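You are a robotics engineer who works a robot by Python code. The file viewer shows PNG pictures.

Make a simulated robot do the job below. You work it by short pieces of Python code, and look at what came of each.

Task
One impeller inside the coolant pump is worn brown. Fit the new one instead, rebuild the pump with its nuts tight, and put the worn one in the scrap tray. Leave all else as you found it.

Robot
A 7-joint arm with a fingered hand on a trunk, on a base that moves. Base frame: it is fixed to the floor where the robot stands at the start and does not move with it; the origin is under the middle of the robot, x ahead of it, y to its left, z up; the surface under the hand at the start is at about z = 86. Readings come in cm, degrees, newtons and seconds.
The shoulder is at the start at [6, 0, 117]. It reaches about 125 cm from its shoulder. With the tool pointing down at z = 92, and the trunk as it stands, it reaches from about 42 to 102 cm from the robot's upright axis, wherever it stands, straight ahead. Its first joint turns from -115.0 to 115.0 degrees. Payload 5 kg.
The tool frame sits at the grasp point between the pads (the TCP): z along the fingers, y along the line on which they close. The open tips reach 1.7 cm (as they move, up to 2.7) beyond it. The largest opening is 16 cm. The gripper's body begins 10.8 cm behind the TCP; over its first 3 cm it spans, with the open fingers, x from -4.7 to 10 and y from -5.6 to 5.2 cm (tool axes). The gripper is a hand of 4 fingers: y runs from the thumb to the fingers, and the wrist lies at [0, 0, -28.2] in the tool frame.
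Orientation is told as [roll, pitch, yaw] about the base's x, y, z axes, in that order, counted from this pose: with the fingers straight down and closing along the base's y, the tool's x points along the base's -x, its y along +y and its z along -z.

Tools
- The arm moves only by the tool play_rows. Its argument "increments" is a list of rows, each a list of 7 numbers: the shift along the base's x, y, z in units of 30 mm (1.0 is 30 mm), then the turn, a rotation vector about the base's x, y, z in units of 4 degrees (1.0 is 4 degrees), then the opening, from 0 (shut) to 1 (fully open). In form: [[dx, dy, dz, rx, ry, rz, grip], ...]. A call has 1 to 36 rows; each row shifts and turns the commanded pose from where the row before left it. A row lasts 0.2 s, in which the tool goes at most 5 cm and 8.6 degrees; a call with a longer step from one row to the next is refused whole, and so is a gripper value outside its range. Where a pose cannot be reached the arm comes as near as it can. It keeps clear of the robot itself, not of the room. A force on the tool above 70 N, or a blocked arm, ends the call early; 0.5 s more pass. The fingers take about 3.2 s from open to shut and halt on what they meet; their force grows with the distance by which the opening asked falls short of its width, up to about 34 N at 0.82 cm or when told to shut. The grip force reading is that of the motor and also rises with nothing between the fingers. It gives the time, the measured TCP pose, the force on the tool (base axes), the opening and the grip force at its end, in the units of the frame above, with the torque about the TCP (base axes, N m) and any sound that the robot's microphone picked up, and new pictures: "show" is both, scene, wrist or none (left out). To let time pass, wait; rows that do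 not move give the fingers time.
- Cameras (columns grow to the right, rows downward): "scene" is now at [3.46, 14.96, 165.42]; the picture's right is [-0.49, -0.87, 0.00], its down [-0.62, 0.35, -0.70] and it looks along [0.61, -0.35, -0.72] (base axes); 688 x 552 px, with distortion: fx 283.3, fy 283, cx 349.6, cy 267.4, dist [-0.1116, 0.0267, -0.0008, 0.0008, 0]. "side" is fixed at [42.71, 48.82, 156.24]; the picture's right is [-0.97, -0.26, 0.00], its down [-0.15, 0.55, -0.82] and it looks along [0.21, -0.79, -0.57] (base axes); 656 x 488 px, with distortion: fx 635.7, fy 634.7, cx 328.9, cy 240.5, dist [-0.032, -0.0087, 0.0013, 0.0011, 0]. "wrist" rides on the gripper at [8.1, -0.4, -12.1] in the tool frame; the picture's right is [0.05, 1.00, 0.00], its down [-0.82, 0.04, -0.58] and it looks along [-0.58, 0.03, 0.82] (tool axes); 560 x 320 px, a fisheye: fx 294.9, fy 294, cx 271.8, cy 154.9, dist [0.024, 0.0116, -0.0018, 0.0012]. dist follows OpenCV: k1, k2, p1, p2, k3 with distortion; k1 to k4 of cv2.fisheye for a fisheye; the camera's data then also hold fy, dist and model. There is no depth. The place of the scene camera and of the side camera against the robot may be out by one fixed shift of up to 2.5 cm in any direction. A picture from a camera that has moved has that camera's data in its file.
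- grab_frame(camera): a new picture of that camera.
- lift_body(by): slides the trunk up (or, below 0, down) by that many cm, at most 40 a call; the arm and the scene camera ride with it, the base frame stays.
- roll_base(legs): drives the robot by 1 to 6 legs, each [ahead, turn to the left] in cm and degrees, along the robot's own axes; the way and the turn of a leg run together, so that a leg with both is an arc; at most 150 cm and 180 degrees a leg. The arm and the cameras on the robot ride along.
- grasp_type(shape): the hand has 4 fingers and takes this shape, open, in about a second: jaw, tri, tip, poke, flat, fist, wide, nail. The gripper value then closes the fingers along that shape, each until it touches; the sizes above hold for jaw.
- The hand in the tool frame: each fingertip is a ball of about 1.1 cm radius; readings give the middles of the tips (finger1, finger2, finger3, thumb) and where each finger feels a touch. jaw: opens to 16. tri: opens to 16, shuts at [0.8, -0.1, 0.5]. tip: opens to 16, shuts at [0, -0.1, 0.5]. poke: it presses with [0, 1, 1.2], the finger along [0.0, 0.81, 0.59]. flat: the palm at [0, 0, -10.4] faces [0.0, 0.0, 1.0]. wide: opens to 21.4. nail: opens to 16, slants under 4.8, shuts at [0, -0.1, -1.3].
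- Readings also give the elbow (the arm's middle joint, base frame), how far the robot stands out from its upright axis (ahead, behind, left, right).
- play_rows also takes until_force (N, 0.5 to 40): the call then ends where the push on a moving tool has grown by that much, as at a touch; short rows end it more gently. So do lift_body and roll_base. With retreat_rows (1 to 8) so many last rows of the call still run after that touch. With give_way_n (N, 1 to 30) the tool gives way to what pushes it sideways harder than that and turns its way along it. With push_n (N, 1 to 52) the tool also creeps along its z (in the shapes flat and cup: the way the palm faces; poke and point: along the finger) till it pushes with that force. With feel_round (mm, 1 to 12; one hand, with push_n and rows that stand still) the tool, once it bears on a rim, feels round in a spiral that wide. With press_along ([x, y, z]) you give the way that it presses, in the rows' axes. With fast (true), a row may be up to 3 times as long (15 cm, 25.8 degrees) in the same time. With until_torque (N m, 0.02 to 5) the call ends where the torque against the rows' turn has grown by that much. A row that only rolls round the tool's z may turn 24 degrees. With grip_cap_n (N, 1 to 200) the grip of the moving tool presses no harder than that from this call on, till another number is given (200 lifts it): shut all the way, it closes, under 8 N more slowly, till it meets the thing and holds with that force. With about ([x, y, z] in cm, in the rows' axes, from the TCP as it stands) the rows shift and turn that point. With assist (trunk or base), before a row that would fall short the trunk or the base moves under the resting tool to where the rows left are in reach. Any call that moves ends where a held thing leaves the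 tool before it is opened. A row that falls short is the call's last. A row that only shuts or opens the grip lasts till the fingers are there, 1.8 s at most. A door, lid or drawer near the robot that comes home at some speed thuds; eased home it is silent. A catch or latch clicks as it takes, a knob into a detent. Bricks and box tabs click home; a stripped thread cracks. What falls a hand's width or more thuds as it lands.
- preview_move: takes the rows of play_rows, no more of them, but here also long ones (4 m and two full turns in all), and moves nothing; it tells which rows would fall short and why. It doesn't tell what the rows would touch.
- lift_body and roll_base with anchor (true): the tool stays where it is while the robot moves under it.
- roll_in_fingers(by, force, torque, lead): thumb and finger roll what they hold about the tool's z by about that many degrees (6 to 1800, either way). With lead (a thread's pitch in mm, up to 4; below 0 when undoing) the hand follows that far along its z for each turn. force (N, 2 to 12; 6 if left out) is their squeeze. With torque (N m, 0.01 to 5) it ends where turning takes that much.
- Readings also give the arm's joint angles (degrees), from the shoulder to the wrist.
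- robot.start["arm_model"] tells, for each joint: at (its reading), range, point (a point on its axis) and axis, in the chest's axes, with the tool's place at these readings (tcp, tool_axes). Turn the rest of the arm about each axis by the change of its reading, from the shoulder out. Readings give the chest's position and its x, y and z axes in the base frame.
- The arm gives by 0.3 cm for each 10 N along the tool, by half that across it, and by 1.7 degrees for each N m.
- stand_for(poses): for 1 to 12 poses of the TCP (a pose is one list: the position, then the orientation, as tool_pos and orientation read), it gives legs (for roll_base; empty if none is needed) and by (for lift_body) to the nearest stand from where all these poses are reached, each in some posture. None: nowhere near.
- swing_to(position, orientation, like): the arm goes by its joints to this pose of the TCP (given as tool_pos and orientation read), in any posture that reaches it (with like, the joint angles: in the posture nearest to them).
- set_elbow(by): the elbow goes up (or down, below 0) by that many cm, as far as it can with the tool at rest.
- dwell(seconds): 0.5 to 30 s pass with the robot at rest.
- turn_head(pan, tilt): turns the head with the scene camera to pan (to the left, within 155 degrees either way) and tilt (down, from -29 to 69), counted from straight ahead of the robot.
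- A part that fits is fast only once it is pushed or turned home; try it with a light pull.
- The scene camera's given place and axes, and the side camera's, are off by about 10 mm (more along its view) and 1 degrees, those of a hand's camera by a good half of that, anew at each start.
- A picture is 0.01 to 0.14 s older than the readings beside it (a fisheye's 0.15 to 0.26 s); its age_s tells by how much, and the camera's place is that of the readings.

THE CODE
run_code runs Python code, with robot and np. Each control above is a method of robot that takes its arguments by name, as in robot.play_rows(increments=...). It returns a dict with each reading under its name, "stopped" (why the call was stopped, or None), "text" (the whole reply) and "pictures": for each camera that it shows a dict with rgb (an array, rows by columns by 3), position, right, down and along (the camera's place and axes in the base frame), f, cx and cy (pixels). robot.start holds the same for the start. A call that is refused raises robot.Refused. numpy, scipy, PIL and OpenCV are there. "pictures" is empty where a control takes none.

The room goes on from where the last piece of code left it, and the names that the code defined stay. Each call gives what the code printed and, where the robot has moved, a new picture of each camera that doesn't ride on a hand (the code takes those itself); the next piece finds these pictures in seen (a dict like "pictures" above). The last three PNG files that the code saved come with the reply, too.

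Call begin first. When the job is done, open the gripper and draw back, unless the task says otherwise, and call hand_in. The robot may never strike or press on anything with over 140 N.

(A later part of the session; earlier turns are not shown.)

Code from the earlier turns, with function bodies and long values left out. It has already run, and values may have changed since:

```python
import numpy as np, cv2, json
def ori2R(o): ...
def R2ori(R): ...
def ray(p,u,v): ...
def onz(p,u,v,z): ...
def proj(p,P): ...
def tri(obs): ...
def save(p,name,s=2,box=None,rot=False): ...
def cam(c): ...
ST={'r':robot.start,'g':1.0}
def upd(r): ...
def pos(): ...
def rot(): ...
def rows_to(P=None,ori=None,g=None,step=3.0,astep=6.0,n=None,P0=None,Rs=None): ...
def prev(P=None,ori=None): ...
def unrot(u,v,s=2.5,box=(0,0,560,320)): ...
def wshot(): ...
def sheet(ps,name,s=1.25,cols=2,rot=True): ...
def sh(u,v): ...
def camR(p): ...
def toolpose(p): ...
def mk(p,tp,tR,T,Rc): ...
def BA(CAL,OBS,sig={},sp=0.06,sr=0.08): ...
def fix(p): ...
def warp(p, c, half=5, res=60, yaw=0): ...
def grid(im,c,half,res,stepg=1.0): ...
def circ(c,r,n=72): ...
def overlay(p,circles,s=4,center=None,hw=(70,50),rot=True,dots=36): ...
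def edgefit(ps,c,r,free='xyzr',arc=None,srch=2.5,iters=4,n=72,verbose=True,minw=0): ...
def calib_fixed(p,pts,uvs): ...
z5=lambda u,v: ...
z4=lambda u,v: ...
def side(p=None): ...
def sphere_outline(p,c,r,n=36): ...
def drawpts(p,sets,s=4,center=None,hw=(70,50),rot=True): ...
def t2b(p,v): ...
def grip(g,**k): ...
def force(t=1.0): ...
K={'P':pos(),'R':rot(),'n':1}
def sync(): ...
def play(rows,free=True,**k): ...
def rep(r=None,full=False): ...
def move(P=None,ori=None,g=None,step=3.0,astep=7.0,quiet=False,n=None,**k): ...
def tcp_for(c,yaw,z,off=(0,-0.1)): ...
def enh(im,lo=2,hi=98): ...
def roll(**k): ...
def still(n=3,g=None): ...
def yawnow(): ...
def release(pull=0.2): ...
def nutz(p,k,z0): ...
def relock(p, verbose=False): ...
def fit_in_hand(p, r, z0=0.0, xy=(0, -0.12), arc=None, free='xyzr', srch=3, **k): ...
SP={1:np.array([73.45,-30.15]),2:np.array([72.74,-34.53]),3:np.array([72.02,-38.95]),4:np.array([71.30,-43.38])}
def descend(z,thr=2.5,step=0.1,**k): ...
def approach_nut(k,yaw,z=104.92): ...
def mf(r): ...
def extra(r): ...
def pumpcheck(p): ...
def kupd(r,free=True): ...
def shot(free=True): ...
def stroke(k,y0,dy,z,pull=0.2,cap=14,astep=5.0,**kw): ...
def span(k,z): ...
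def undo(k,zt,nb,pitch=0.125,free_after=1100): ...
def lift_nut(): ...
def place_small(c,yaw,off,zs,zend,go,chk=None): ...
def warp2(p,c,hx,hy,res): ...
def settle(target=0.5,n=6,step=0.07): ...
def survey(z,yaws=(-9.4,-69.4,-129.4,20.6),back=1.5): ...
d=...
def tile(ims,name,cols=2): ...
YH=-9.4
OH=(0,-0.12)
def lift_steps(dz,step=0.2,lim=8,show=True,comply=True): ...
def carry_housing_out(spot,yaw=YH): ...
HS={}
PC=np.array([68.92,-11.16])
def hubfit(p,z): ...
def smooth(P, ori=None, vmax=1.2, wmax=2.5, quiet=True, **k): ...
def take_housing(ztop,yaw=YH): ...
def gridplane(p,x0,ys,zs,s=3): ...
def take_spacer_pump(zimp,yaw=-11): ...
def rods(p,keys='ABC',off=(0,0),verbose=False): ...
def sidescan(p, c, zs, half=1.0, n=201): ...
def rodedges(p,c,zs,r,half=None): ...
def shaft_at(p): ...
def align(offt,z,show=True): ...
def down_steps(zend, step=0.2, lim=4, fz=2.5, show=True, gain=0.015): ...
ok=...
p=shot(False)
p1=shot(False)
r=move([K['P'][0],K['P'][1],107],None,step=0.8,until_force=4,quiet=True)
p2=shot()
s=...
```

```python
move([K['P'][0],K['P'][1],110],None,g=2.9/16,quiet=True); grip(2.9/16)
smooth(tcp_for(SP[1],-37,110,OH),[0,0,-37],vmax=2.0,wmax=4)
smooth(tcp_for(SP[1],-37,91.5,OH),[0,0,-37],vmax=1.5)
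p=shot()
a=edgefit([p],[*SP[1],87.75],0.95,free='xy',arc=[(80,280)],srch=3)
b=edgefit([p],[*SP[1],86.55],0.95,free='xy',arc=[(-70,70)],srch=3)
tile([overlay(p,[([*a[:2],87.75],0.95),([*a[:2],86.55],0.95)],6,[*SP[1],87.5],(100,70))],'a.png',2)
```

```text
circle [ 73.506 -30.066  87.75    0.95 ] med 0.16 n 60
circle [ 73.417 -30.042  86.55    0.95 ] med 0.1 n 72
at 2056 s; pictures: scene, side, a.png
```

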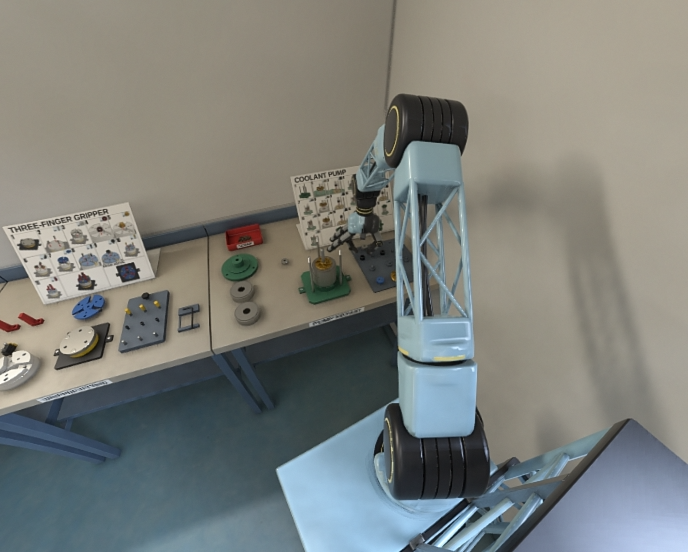

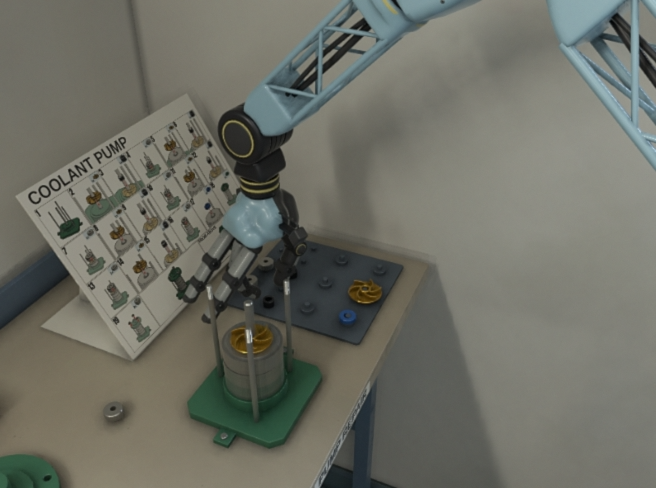

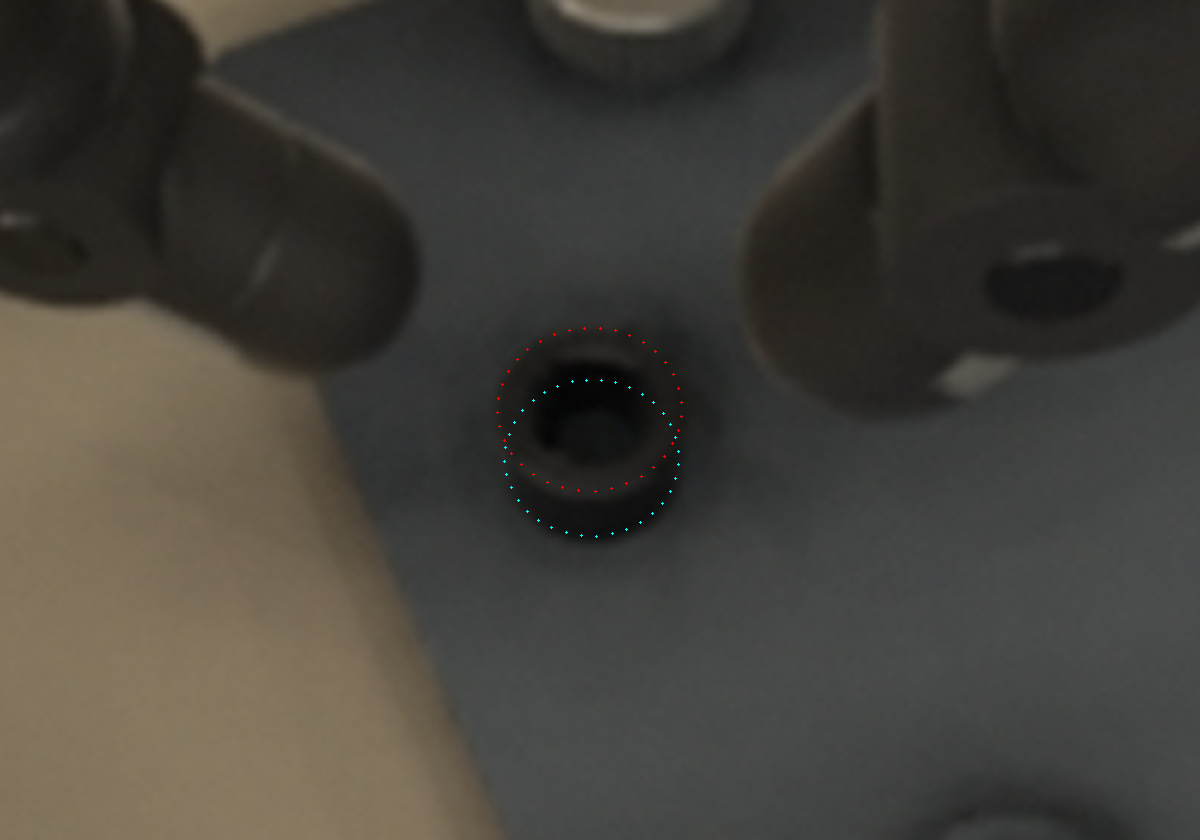

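```python
def pick_spacer(c,yaw):
    r=move(tcp_for(c,yaw,89.6,OH),[0,0,yaw],step=0.5,quiet=True,until_force=4); assert not extra(r)
    grip(2.45/16)
    move(tcp_for(c,yaw,88.9,OH),[0,0,yaw],quiet=True,step=0.3)
    r,F=descend(88.1,thr=2.0,step=0.06)
    p0=shot(False)
    play([[0,0,0.02/3,0,0,0,ST['g']]],free=False)
    r=grip(0.0,grip_cap_n=9); rep(r); print(r['fingertips'])
    p1=shot(False)
    ok=lift_steps(0.9,step=0.3,lim=5)
    if ok: move(K['P']+[0,0,4],None,step=0.8,quiet=True)
    p2=shot(False); rep()
    return p0,p1,p2
def crop(q,s=4,g=1.0,box=(110,250,195,365)):
    im=q['rgb'][::-1,::-1][box[0]:box[1],box[2]:box[3]]
    im=(255*(im/255.)**g).astype(np.uint8)
    return cv2.resize(im,None,fx=s,fy=s,interpolation=cv2.INTER_CUBIC)
ps=pick_spacer([73.44,-30.06],-37)
tile([crop(q,3.7,0.6) for q in ps],'a.png',3)
```

```text
t 2061.9 pos [73.44, -30.03, 88.51] ori [-0.2, -0.2, -37.1] F [-0.6, -0.8, 0.6] M [-0.03, -0.01, 0.01] gap 2.55 gf 0.1 ('touch', [None, None, None, [0.4, -2.76, 1.98]]) stopped in row 10: the force on the tool changed by as much as was asked; the commanded pose now lies on the row's line, as far along as the tool got
  at [73.44, -30.02, 88.51] F [-0.31  0.06  0.41] touch [None, None, None, [0.51, -2.77, 1.93]]
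t 2065.9 pos [73.45, -30.02, 88.49] ori [0.2, -0.1, -37.1] F [0.15, -0.19, 0.07] M [0.02, 0.0, -0.02] gap 1.71 gf 8.9 ('touch', [None, [0.01, 0.92, 0.54], None, [-0.07, -1.04, 0.55]]) 
[[3.04, 9.76, 0.23], [0.03, 1.81, 0.62], [-2.96, 10.32, 0.18], [-0.05, -1.98, 0.45]]
   [73.44, -29.92, 88.78] [ 0.29  0.09 -0.41] 1.71 [[0.05, 1.07, 0.53], [-0.08, -0.97, 0.54]] 
   [73.43, -30.02, 89.08] [-0.09 -0.43 -0.12] 1.71 [[-0.02, 0.98, 0.59], [-0.18, -1.01, 0.58]] 
   [73.5, -30.01, 89.38] [ 0.1   0.06 -0.03] 1.71 [[0.0, 0.99, 0.57], [-0.06, -1.02, 0.53]] 
t 2073.0 pos [73.35, -29.97, 93.36] ori [0.2, -0.1, -37.1] F [-0.18, -0.21, 0.33] M [0.04, 0.01, 0.0] gap 1.71 gf 8.9 ('touch', [None, [-0.03, 0.97, 0.53], None, [-0.1, -1.03, 0.51]])
at 2073 s; pictures: scene, side, a.png
```

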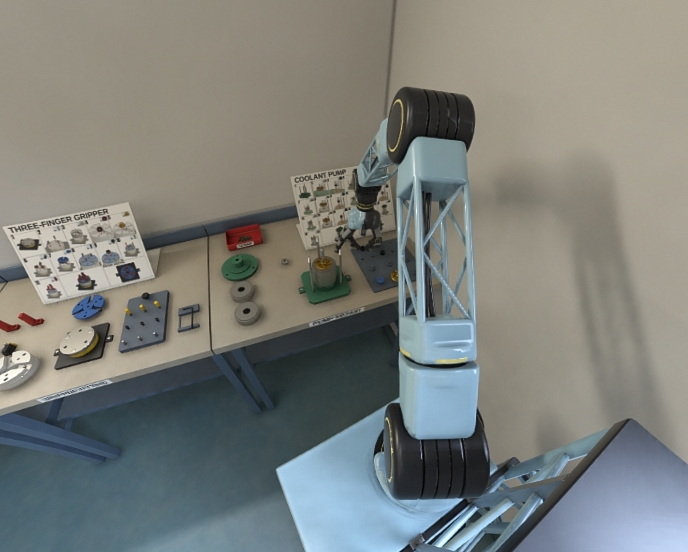

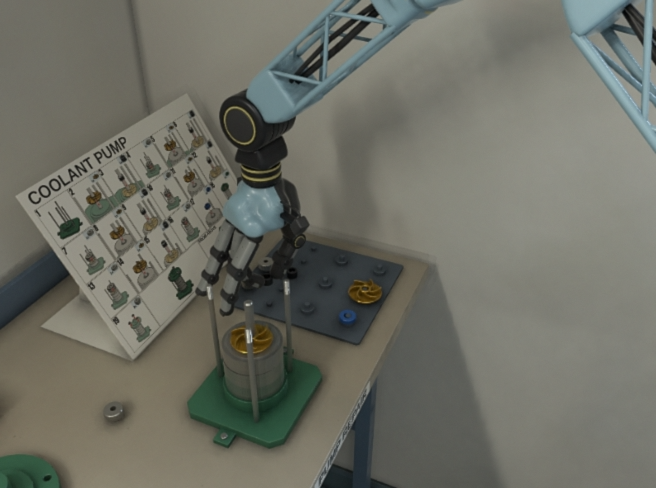

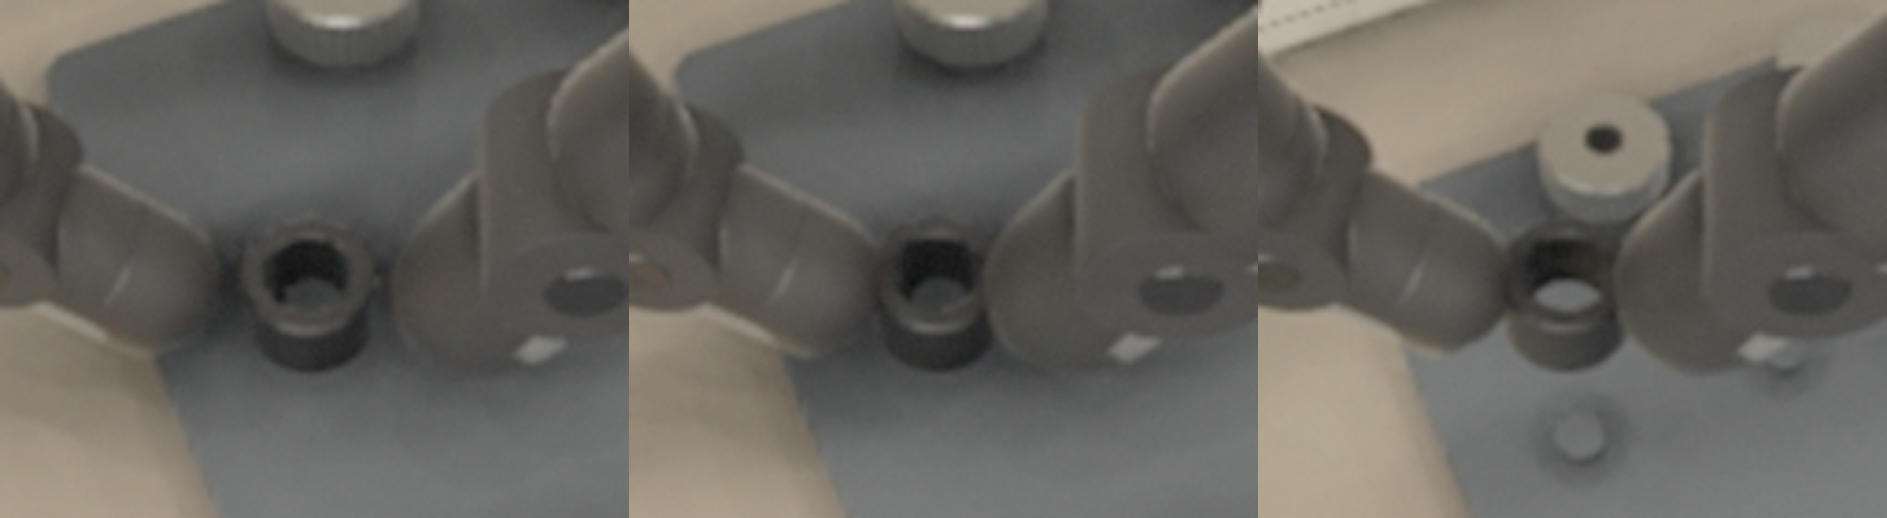

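```python
def to_pump(yaw,off,z):
    move([K['P'][0],K['P'][1],110],None,step=1.5,quiet=True)
    smooth(tcp_for(PC,yaw,110,off),[0,0,yaw],vmax=1.5,wmax=3)
    move(tcp_for(PC,yaw,z,off),[0,0,yaw],step=1,quiet=True)
    return shot()
q=to_pump(-11,(0,-0.05),108.0)
for qq in (ps[2],q):
    print(fit_in_hand(qq,0.95,1.92,(0,-0.05),free='xy',arc=[(-75,75)]).round(2), fit_in_hand(qq,0.95,0.72,(0,-0.05),free='xy',arc=[(130,230)]).round(2),fit_in_hand(qq,0.63,1.92,(0,-0.05),free='xy',arc=[(135,225)],srch=2).round(2),fit_in_hand(qq,0.63,0.72,(0,-0.05),free='xy',arc=[(-45,45)],srch=2).round(2))
s,d=shaft_at(q); print(s,d); x=edgefit([q],[*s,103.44],0.578,free='xy',arc=[(90,270)],srch=2)
tile([overlay(q,[([*s,103.44],0.578),(np.ravel(t2b(q,np.array([0,-0.05,1.92]))),0.95),(np.ravel(t2b(q,np.array([0,-0.05,0.72]))),0.95)],7,[*PC,104.5],(70,70))],'a.png',2)
```

```text
Traceback (most recent call last):
  File "code99", line 8, in <module>
    print(fit_in_hand(qq,0.95,1.92,(0,-0.05),free='xy',arc=[(-75,75)]).round(2), fit_in_hand(qq,0.95,0.72,(0,-0.05),free='xy',arc=[(130,230)]).round(2),fit_in_hand(qq,0.63,1.92,(0,-0.05),free='xy',arc=[(135,225)],srch=2).round(2),fit_in_hand(qq,0.63,0.72,(0,-0.05),free='xy',arc=[(-45,45)],srch=2).round(2))
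                                                                                                                                                        ~~~~~~~~~~~^^^^^^^^^^^^^^^^^^^^^^^^^^^^^^^^^^^^^^^^^^^^^^^^^^^^^^^^^
  File "code24", line 9, in fit_in_hand
    x=edgefit([q],R0@np.array([*xy,z0]),r,free=free,arc=arc,srch=srch,verbose=False,**k)
  File "code11", line 29, in edgefit
    s_=least_squares(f,x[fi],loss='cauchy',f_scale=0.35); x[fi]=s_.x
  File "code11", line 28, in f
    return np.concatenate(out)
           ~~~~~~~~~~~~~~^^^^^
ValueError: need at least one array to concatenate
at 2082 s; pictures: scene, side
```

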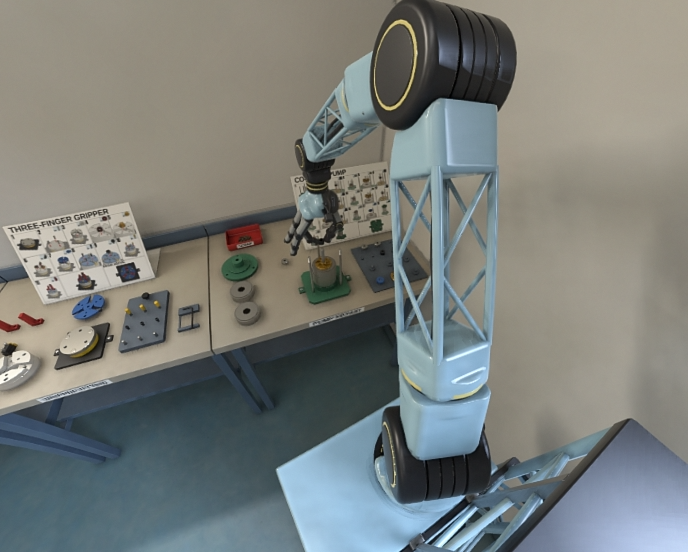

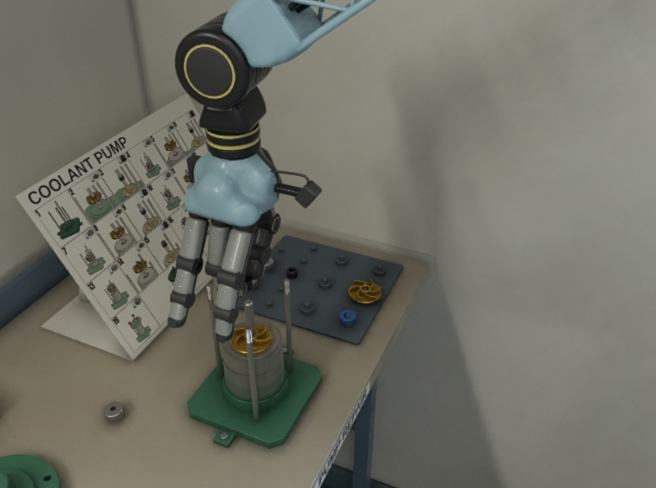

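```python
def tryfit(*a,**k):
    try: return fit_in_hand(*a,**k).round(2)
    except Exception as e: return None
for qq in (q,):
    print(tryfit(qq,0.95,1.92,(0,-0.05),free='xy',arc=[(-75,75)]), tryfit(qq,0.95,0.72,(0,-0.05),free='xy',arc=[(130,230)]),tryfit(qq,0.63,1.92,(0,-0.05),free='xy',arc=[(135,225)],srch=2),tryfit(qq,0.63,0.72,(0,-0.05),free='xy',arc=[(-45,45)],srch=2))
s,d=shaft_at(q); print(s,d); x=edgefit([q],[*s,103.44],0.578,free='xy',arc=[(90,270)],srch=2)
tile([overlay(q,[([*s,103.44],0.578),(np.ravel(t2b(q,np.array([0,-0.05,1.92]))),0.95),(np.ravel(t2b(q,np.array([0,-0.05,0.72]))),0.95)],7,[*PC,104.5],(70,70))],'a.png',2)
```

```text
[-0.18 -0.04  1.92  0.95] [-0.28 -0.04  0.72  0.95] None None
[ 68.94902936 -11.20773522] [[-0.02330253  0.02277723]
 [ 0.02136124  0.00175234]]
circle [ 68.939 -11.232 103.44    0.578] med 0.41 n 39
at 2082 s; pictures: a.png
```

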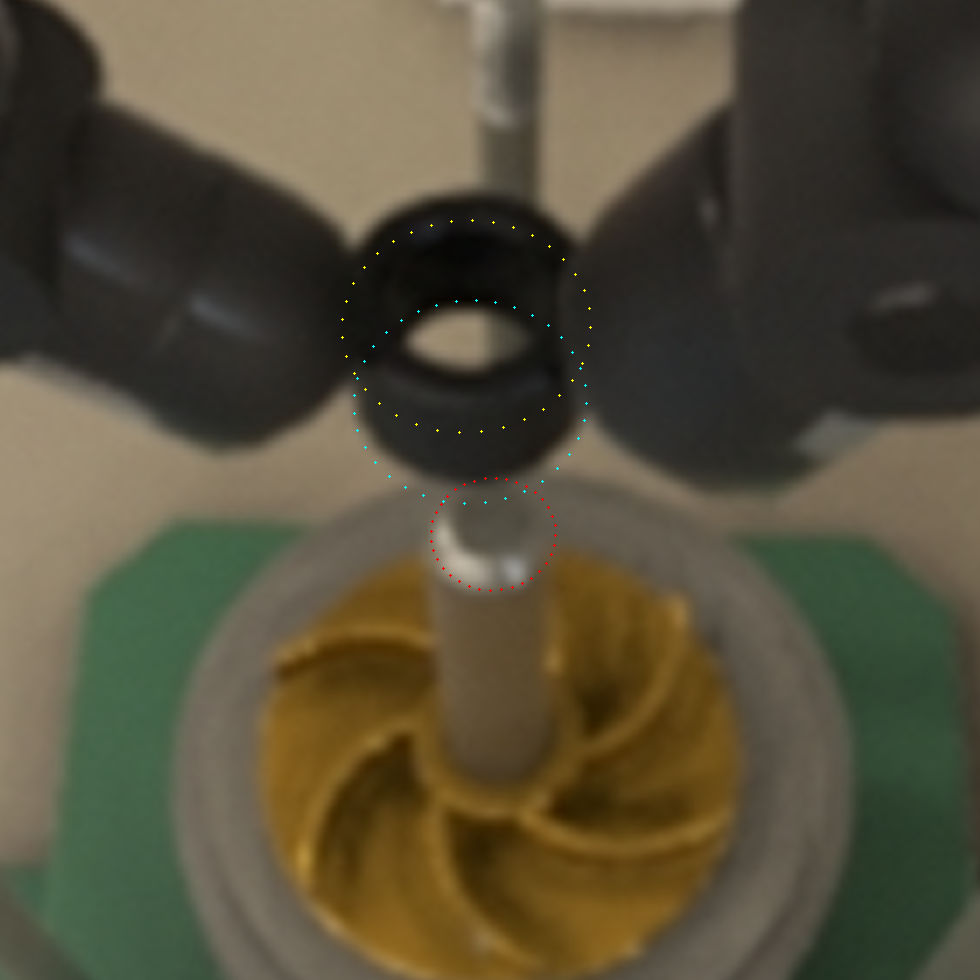

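```python
OS=(-0.14,-0.05,1.92)
move(tcp_for(PC,-11,106.2,OS[:2]),[0,0,-11],step=0.6,quiet=True)
p,e=align(OS,106.2)
play([[0.8*e[0]/3,0.8*e[1]/3,-0.4/3,0,0,0,0]]+still(2),free=False)
p,e=align(OS,105.8)
play([[0.6*e[0]/3,0.6*e[1]/3,-0.1/3,0,0,0,0]]+still(2),free=False)
ok=down_steps(104.2,step=0.2,fz=1.5,lim=3)
p2=shot(False)
tile([crop(p,5,0.7),crop(p2,5,0.7)],'a.png',2)
```

```text
shaft [ 69.01 -11.23] part [ 69.09 -11.2  104.18] err [-0.08 -0.04] d [[0.02, -0.08], [0.09, 0.05]] K [ 68.87 -11.11 106.15]
shaft [ 68.88 -11.21] part [ 68.84 -11.12 103.92] err [ 0.04 -0.09] d [[-0.11, -0.01], [-0.03, 0.03]] K [ 68.8  -11.14 105.75]
   [68.85, -11.2, 105.57] [ 0.23  0.19 -0.19] 1.62 [[0.01, 1.11, 0.59], [-0.11, -0.81, 0.5]] 
   [68.84, -11.22, 105.29] [-0.27  0.11 -0.38] 1.62 [[-0.03, 1.09, 0.61], [-0.09, -0.82, 0.5]] 
   [68.84, -11.24, 105.06] [-0.41  0.07  0.04] 1.66 [[0.1, 1.01, 0.61], [-0.07, -0.9, 0.44]] 
   [68.74, -11.16, 104.91] [-0.39  0.88 -0.3 ] 1.67 [[0.03, 1.0, 0.58], [-0.12, -0.97, 0.54]] 
   [68.73, -11.14, 104.75] [-0.66  0.3  -0.22] 1.67 [[0.03, 0.93, 0.64], [-0.13, -0.85, 0.56]] 
   [68.76, -11.07, 104.54] [-0.8   0.61 -0.02] 1.65 [[0.01, 0.98, 0.65], [-0.08, -0.98, 0.49]] 
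   [68.86, -11.16, 104.21] [-0.48  0.47  0.41] 1.69 [[-0.05, 0.96, 0.66], [-0.04, -0.9, 0.54]] 
   [68.86, -11.16, 104.22] [-0.69  0.47  0.2 ] 1.69 [[-0.01, 1.01, 0.66], [-0.16, -0.88, 0.5]]
at 2097 s; pictures: scene, side, a.png
```

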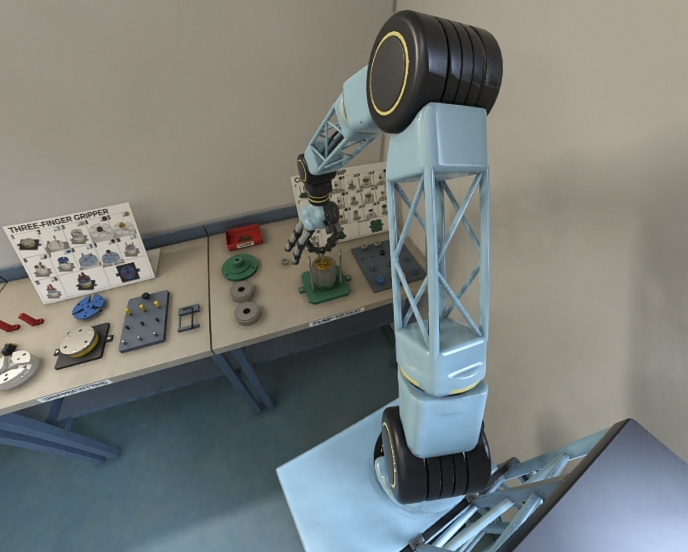

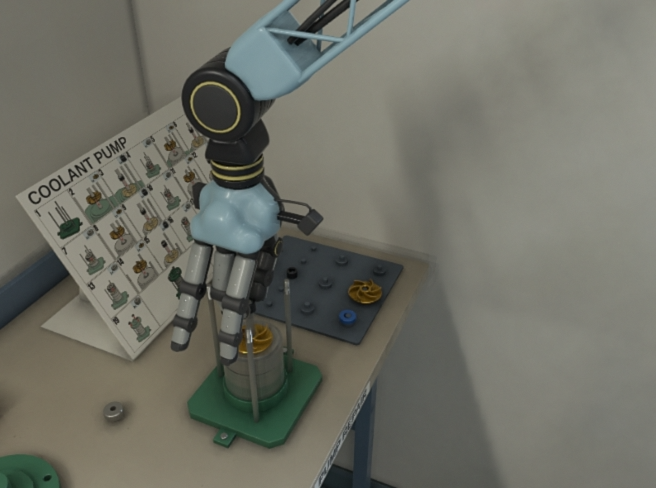

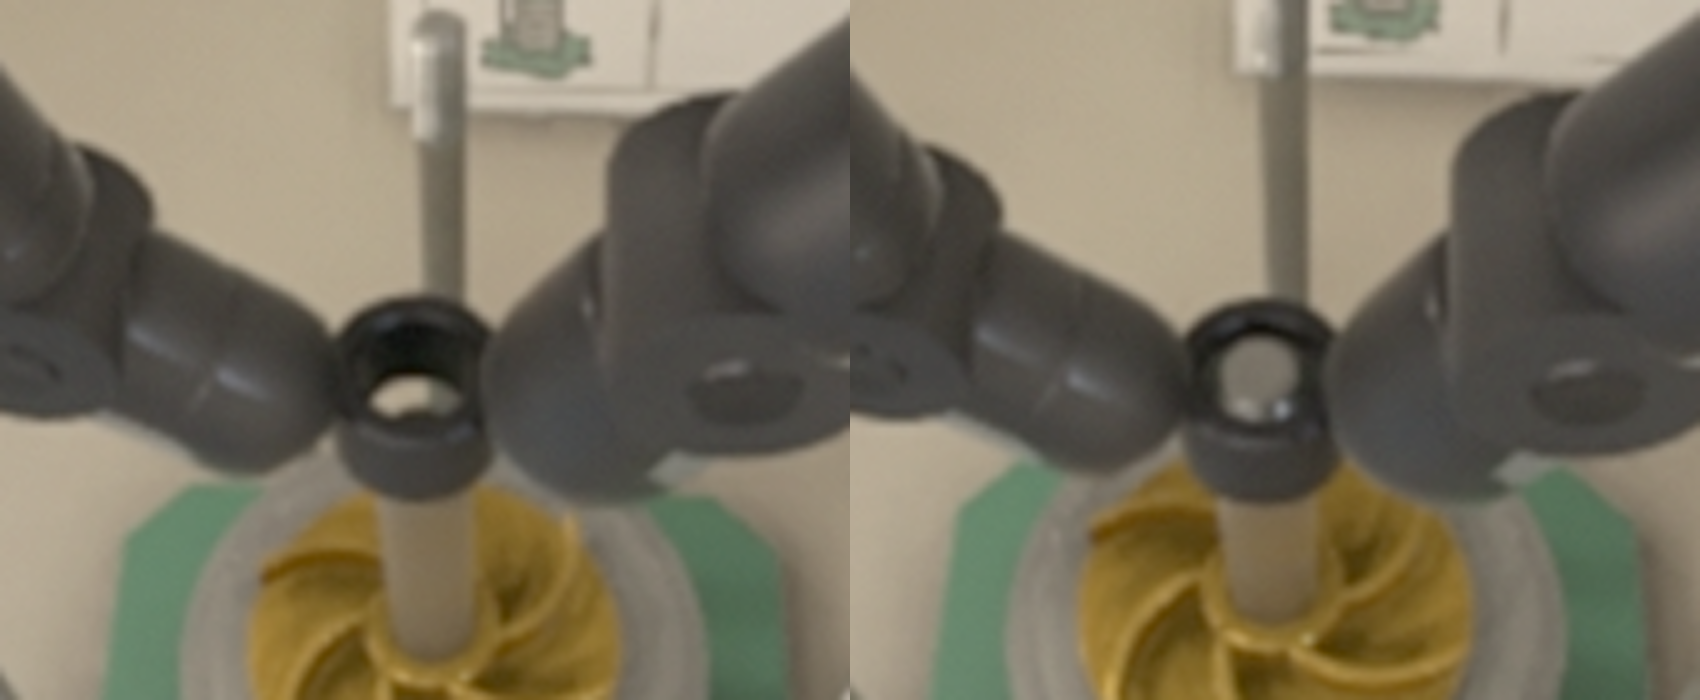

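```python
ok=down_steps(100.4,step=0.5,fz=1.5)
if ok: ok=down_steps(99.3,step=0.12,fz=1.2,lim=3)
rep()
p1=shot(False)
if K['P'][2]<100.3:
    play([[0,0,0.08/3,0,0,0,0]]+still(2),free=False)
    r=grip(2.8/16); rep(r)
    sync(); r=move([K['P'][0],K['P'][1],107],None,step=0.8,until_force=4,quiet=True)
p2=shot()
s=shaft_at(p2)[0]
tile([overlay(p1,[],4,[*PC,98.5],(120,100)),overlay(p2,[([*s,97.1],2.9),([*s,99.38],0.95)],8,[*PC,98.5],(60,50))],'a.png',2)
```

```text
[68.82, -11.21, 103.78] [-0.7   0.44 -0.07] 1.69 [[-0.01, 1.1, 0.58], [-0.13, -0.95, 0.51]] 
   [68.85, -11.13, 103.26] [-0.5   0.29 -0.12] 1.69 [[0.03, 0.99, 0.64], [-0.12, -0.86, 0.57]] 
   [68.83, -11.13, 102.87] [-0.45  0.28 -0.43] 1.69 [[0.03, 1.07, 0.61], [-0.13, -0.87, 0.46]] 
   [68.72, -11.15, 102.31] [-0.13  0.21 -0.23] 1.69 [[-0.03, 0.99, 0.58], [-0.1, -0.94, 0.47]] 
   [68.77, -11.15, 101.82] [-0.77  0.09  0.01] 1.69 [[-0.07, 0.96, 0.56], [-0.05, -0.84, 0.5]] 
   [68.76, -11.23, 101.14] [-0.41  0.06 -0.16] 1.69 [[-0.04, 0.96, 0.64], [-0.02, -0.93, 0.49]] 
   [68.71, -11.1, 100.68] [0.09 0.03 0.32] 1.69 [[0.04, 1.01, 0.65], [-0.17, -0.96, 0.52]] 
   [68.88, -11.13, 100.42] [-0.23  0.03 -0.22] 1.69 [[-0.01, 1.09, 0.57], [-0.02, -0.83, 0.49]] 
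   [68.66, -11.21, 100.36] [-0.06  0.56 -0.28] 1.69 [[-0.01, 1.09, 0.61], [-0.06, -0.85, 0.53]] 
   [68.71, -11.12, 100.19] [-0.56  0.61 -0.33] 1.69 [[-0.01, 1.03, 0.56], [-0.08, -0.88, 0.52]] 
   [68.81, -11.14, 100.11] [-0.31  0.16 -0.07] 1.69 [[-0.04, 1.0, 0.61], [-0.04, -0.9, 0.49]] 
   [68.66, -11.1, 99.98] [0.51 2.37 0.96] 1.73 [[0.01, 0.98, 0.58], [0.04, -0.85, 0.49]] 
   [68.66, -11.1, 99.94] [0.22 1.13 2.48] 1.61 [[0.01, 1.02, 0.57], [-0.09, -1.0, 0.61]] 
t 2112.8 pos [68.66, -11.1, 99.94] ori [0.1, 0.1, -11.0] F [0.22, 1.13, 2.48] M [-0.03, -0.02, -0.02] gap 1.61 gf 9.1 ('touch', [None, [0.01, 1.02, 0.57], None, [-0.09, -1.0, 0.61]]) 
t 2117.4 pos [68.67, -11.09, 99.95] ori [0.1, 0.1, -11.0] F [-0.23, 0.1, 0.35] M [0.0, -0.03, 0.03] gap 2.81 gf 0.1 ('touch', [None, [-0.15, 2.27, 1.88], None, None])
at 2122 s; pictures: scene, side, a.png
```

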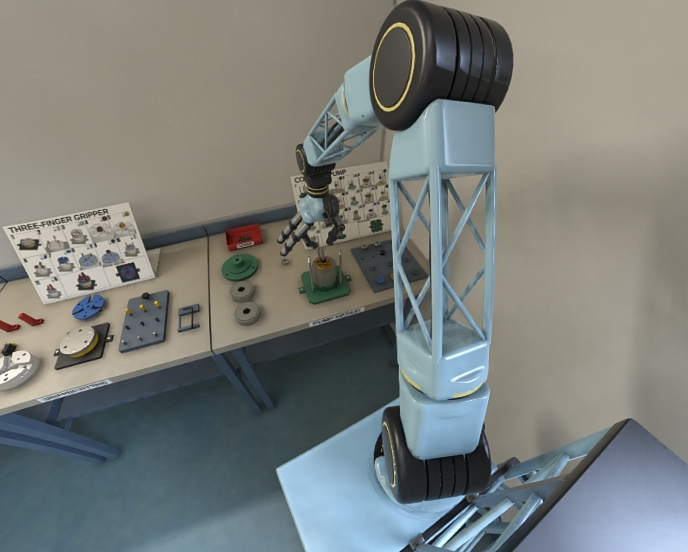

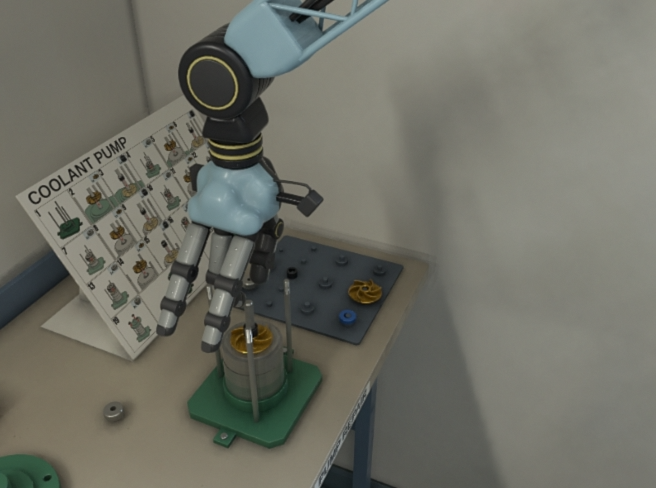

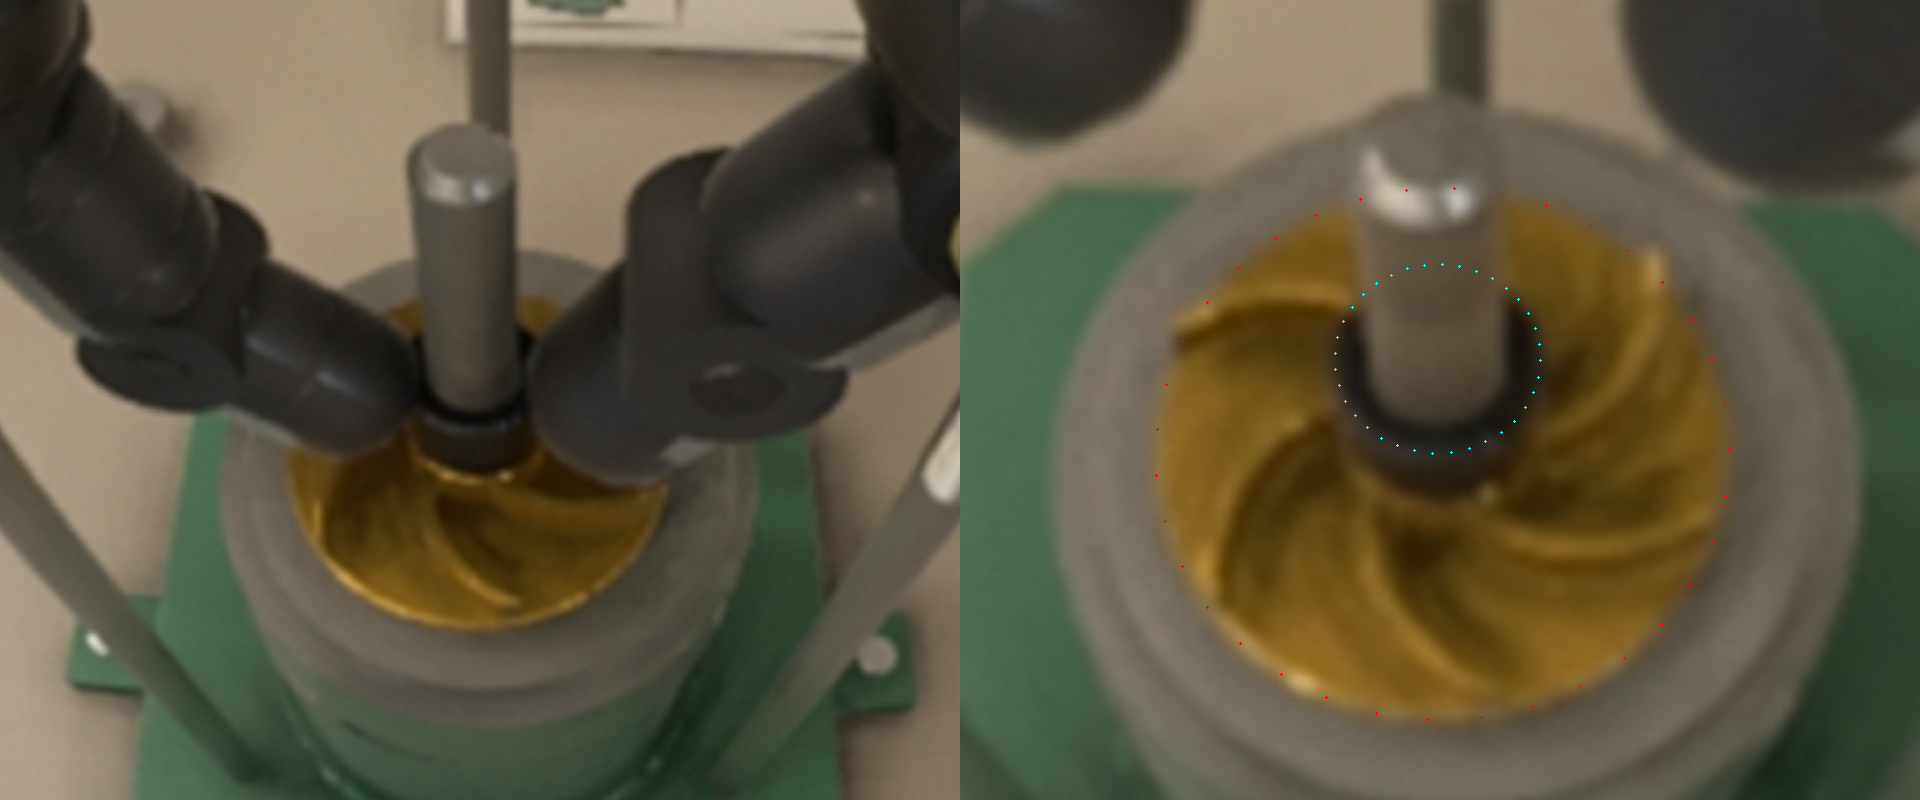

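```python
move([K['P'][0],K['P'][1],110],None,quiet=True); grip(9.9/16)
print(HS)
c=np.array(HS[4][1][:2]) if isinstance(HS[4],tuple) else np.array(HS[4][:2]); print(c)
smooth(tcp_for(c,YH,110,OH),[0,0,YH],vmax=2.0)
smooth(tcp_for(c,YH,92.5,OH),[0,0,YH],vmax=1.5)
p=shot(); x=edgefit([p],[*c,88.7],3.684,free='xy',arc=[(-110,110)],srch=4); x2=edgefit([p],[*c,88.7],1.3,free='xy',srch=3)
tile([overlay(p,[([*x[:2],88.7],3.684),([*x[:2],88.7],1.3),([*x[:2],86.0],4.2)],3,[*c,88],(220,120))],'a.png',2)
```

```text
{5: (array([79.65, 17.45, 88.16]), array([79.45445505, 17.26022917, 88.7       ,  3.684     ]), {'position': array([ 71.36373059,  17.79072967, 105.22196317]), 'right': array([1.14441148e-01, 9.93429604e-01, 9.19837868e-04]), 'down': array([ 0.80833077, -0.0936563 ,  0.58123134]), 'along': array([ 0.57749857, -0.06577325, -0.81373785]), 'f': 294.9, 'cx': 271.8, 'cy': 154.9, 'fy': 294.0, 'dist': array([ 0.024 ,  0.0116, -0.0018,  0.0012]), 'model': 'fisheye', 'age_s': 0.249, 'rgb': array([[[ 33,  50,  33],
        [ 35,  48,  32],
        [ 44,  50,  35],
        ...,
        [206, 192, 170],
        [206, 191, 169],
        [206, 192, 169]],

       [[ 34,  51,  34],
        [ 33,  47,  31],
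        [ 41,  48,  35],
        ...,
        [204, 190, 168],
        [205, 191, 169],
        [207, 192, 170]],

       [[ 33,  51,  34],
        [ 34,  48,  33],
        [ 40,  48,  34],
        ...,
        [200, 186, 165],
        [204, 190, 168],
        [206, 192, 170]],

       ...,

       [[178, 164, 141],
        [175, 161, 138],
        [177, 163, 140],
        ...,
        [103, 127, 137],
        [107, 130, 140],
        [109, 132, 141]],

       [[198, 185, 161],
        [191, 178, 154],
        [183, 169, 146],
        ...,
        [105, 128, 138],
        [107, 130, 140],
        [108, 132, 142]],

       [[213, 198, 174],
        [210, 196, 172],
        [203, 189, 166],
        ...,
        [105, 128, 137],
        [105, 129, 138],
        [108, 131, 140]]], shape=(320, 560, 3), dtype=uint8), 'tp': array([79.62, 17.43, 92.33]), 'tR': array([[-0.98599454,  0.16677374, -0.00113874],
       [ 0.16676849,  0.98598901,  0.00373283],
       [ 0.00174533,  0.00349065, -0.99999238]]), 'r': {'stopped': None, 'text': 'clock: 1435.1\ntool_pos: [79.62, 17.43, 92.33]\norientation: [0.2, 0.1, -9.6]\nwrist_force: [0.0, 0.6, 0.8]\nmean force: [0.06, 0.12, 0.06]\nmoment: [-0.01, 0.0, -0.01]\nfinger_gap: 9.75\ngrip_force: 0.2\nshape: tip\nfingertips: [[3.02, 12.31, -1.3], [-0.06, 5.86, 0.67], [-2.98, 12.54, -1.53], [0.02, -6.13, 0.4]]\njoint angles: [-0.5, 47.4, 19.9, 86.8, -19.2, 49.1, -53.7]\nelbow: [45.35, 1.25, 147.63]\ntrunk travel left (down, up): [-52.4, 46.6]\nrobot x, y, heading: [-0.06, 0.14, -0.2]\nstands out: [86.3, 31.0, 35.0, 35.0]\nchest position: [-0.02, 0.04, 116.84]\nchest axes: [[1.0, -0.0037, -0.0001], [0.0037, 1.0, -0.0001], [0.0001, 0.0001, 1.0]]\nhead pan, tilt: [-29.6, 45.7]\nstops so far: 1, the hardest at 70 N', 'clock': 1435.1, 'tool_pos': [79.62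, 17.43, 92.33], 'orientation': [0.2, 0.1, -9.6], 'wrist_force': [0.0, 0.6, 0.8], 'mean force': [0.06, 0.12, 0.06], 'moment': [-0.01, 0.0, -0.01], 'finger_gap': 9.75, 'grip_force': 0.2, 'shape': 'tip', 'fingertips': [[3.02, 12.31, -1.3], [-0.06, 5.86, 0.67], [-2.98, 12.54, -1.53], [0.02, -6.13, 0.4]], 'joint angles': [-0.5, 47.4, 19.9, 86.8, -19.2, 49.1, -53.7], 'elbow': [45.35, 1.25, 147.63], 'trunk travel left (down, up)': [-52.4, 46.6], 'robot x, y, heading': [-0.06, 0.14, -0.2], 'stands out': [86.3, 31.0, 35.0, 35.0], 'chest position': [-0.02, 0.04, 116.84], 'chest axes': [[1.0, -0.0037, -0.0001], [0.0037, 1.0, -0.0001], [0.0001, 0.0001, 1.0]], 'head pan, tilt': [-29.6, 45.7], 'stops so far': '1, the hardest at 70 N'}, 'tp2': array([79.52522845, 17.43895792, 92.41497945]), 'tR2': array([[-0.98597764,  0.16686374, -0.00213911],
       [ 0.1668569 ,  0.98597639,  0.00305658],
       [ 0.00261914,  0.0026568 , -0.99999304]])}), 4: (array([69.03, 18.37, 88.04]), array([68.86418917, 18.53920163, 88.7       ,  3.684     ]), {'position': array([ 60.85841754,  18.6914343 , 105.28289857]), 'right': array([0.10382608, 0.99459493, 0.00103369]), 'down': array([ 0.80871439, -0.08502685,  0.58202361]), 'along': array([ 0.57896562, -0.05959327, -0.81317123]), 'f': 294.9, 'cx': 271.8, 'cy': 154.9, 'fy': 294.0, 'dist': array([ 0.024 ,  0.0116, -0.0018,  0.0012]), 'model': 'fisheye', 'age_s': 0.244, 'rgb': array([[[153, 139, 117],
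        [152, 138, 115],
        [152, 138, 115],
        ...,
        [108, 133, 140],
        [108, 132, 140],
        [108, 131, 139]],

       [[153, 139, 117],
        [152, 138, 116],
        [153, 139, 116],
        ...,
        [106, 131, 138],
        [107, 132, 140],
        [107, 131, 139]],

       [[153, 139, 117],
        [152, 137, 115],
        [153, 138, 116],
        ...,
        [107, 132, 139],
        [107, 133, 140],
        [108, 133, 141]],

       ...,

       [[206, 190, 167],
        [207, 192, 169],
        [205, 191, 168],
        ...,
        [102, 128, 140],
        [102, 128, 140],
        [105, 129, 141]],

       [[207, 191, 168],
        [207, 192, 169],
        [205, 192, 169],
        ...,
        [101, 127, 139],
        [103, 128, 141],
        [106, 130, 143]],

       [[206, 192, 168],
        [206, 193, 169],
        [205, 192, 169],
        ...,
        [102, 127, 141],
        [104, 129, 143],
        [106, 129, 143]]], shape=(320, 560, 3), dtype=uint8), 'tp': array([69.05, 18.37, 92.39]), 'tR': array([[-0.98768684,  0.15643953, -0.00117777],
       [ 0.15643423,  0.98768137,  0.0037207 ],
       [ 0.00174533,  0.00349065, -0.99999238]]), 'r': {'stopped': None, 'text': 'clock: 1771.4\ntool_pos: [69.05, 18.37, 92.39]\norientation: [0.2, 0.1, -9.0]\nwrist_force: [0.1, 0.9, 0.3]\nmean force: [-0.14, 0.09, -0.2]\nmoment: [0.03, -0.01, -0.04]\nfinger_gap: 9.84\ngrip_force: 0.0\nshape: tip\nfingertips: [[2.94, 12.53, -1.54], [-0.01, 5.86, 0.6], [-3.05, 12.45, -1.47], [-0.05, -6.28, 0.37]]\njoint angles: [-2.2, 38.7, 18.9, 104.3, -18.2, 40.0, -49.9]\nelbow: [40.28, 2.68, 153.45]\ntrunk travel left (down, up): [-52.4, 46.6]\nrobot x, y, heading: [-0.06, 0.14, -0.2]\nstands out: [75.9, 31.0, 35.0, 35.0]\nchest position: [-0.13, 0.05, 116.97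]\nchest axes: [[1.0, -0.0037, -0.0001], [0.0037, 1.0, -0.0001], [0.0001, 0.0001, 1.0]]\nhead pan, tilt: [-29.6, 45.7]\nstops so far: 1, the hardest at 70 N', 'clock': 1771.4, 'tool_pos': [69.05, 18.37, 92.39], 'orientation': [0.2, 0.1, -9.0], 'wrist_force': [0.1, 0.9, 0.3], 'mean force': [-0.14, 0.09, -0.2], 'moment': [0.03, -0.01, -0.04], 'finger_gap': 9.84, 'grip_force': 0.0, 'shape': 'tip', 'fingertips': [[2.94, 12.53, -1.54], [-0.01, 5.86, 0.6], [-3.05, 12.45, -1.47], [-0.05, -6.28, 0.37]], 'joint angles': [-2.2, 38.7, 18.9, 104.3, -18.2, 40.0, -49.9], 'elbow': [40.28, 2.68, 153.45], 'trunk travel left (down, up)': [-52.4, 46.6], 'robot x, y, heading': [-0.06, 0.14, -0.2], 'stands out': [75.9, 31.0, 35.0, 35.0], 'chest position': [-0.13, 0.05, 116.97], 'chest axes': [[1.0, -0.0037, -0.0001], [0.0037, 1.0, -0.0001], [0.0001, 0.0001, 1.0]], 'head pan, tilt': [-29.6, 45.7], 'stops so far': '1, the hardest at 70 N'}, 'tp2': array([69.03576074, 18.42698401, 92.48392412]), 'tR2': array([[-0.98770518,  0.15632354, -0.00119104],
       [ 0.15631934,  0.98770187,  0.00304567],
       [ 0.0016525 ,  0.00282205, -0.99999465]])})}
[68.86418917 18.53920163]
circle [68.776 18.544 88.7    3.684] med 0.68 n 59
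circle [68.9   18.163 88.7    1.3  ] med 0.75 n 58
at 2134 s; pictures: scene, side, a.png
```

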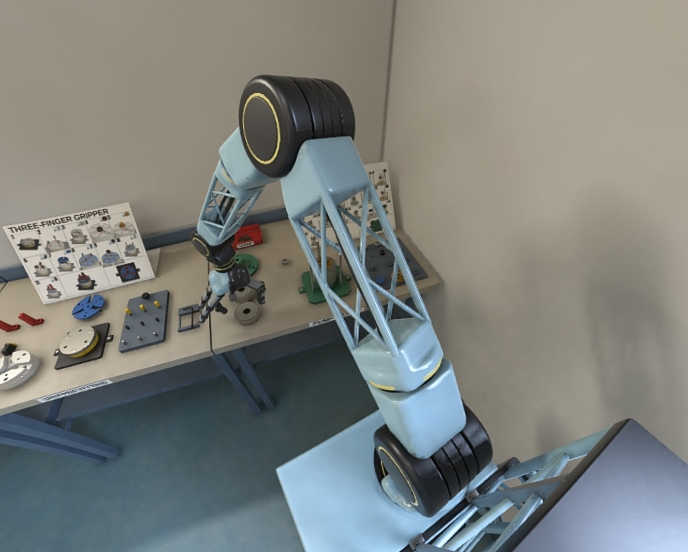

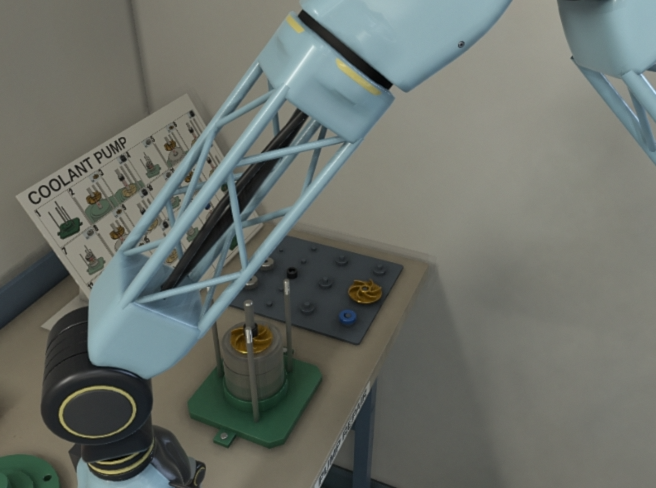

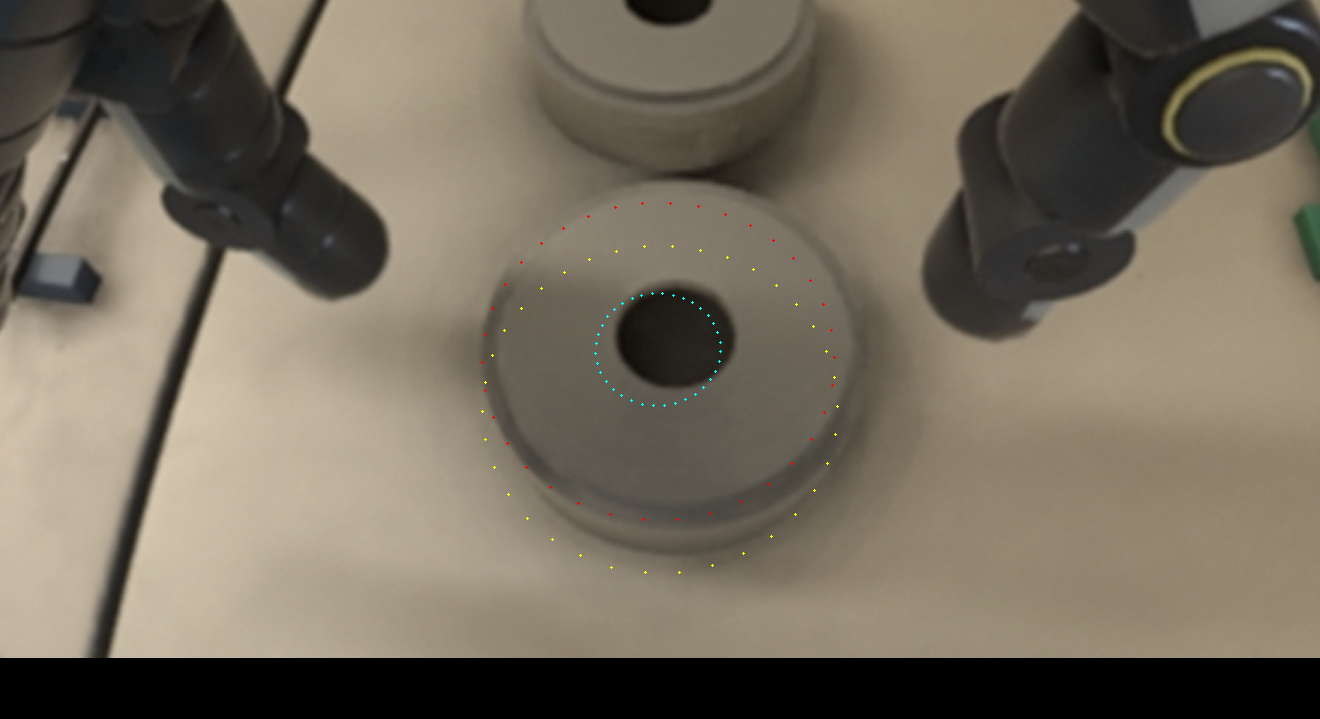

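```python
x2=edgefit([p],[69.05,18.17,88.7],1.25,free='xyr',srch=3)
x=edgefit([p],[*x2[:2],88.7],3.684,free='xy',arc=[(-110,110)],srch=2.5)
im=overlay(p,[([*x[:2],88.7],3.684),([*x2[:2],88.7],x2[3]),([*x[:2],86.0],4.2)],4,[*c,88],(110,100))
tile([im],'a.png',2)
```

```text
circle [69.042 18.148 88.7    1.231] med 0.19 n 72
circle [69.063 18.207 88.7    3.684] med 0.37 n 64
at 2134 s; pictures: a.png
```

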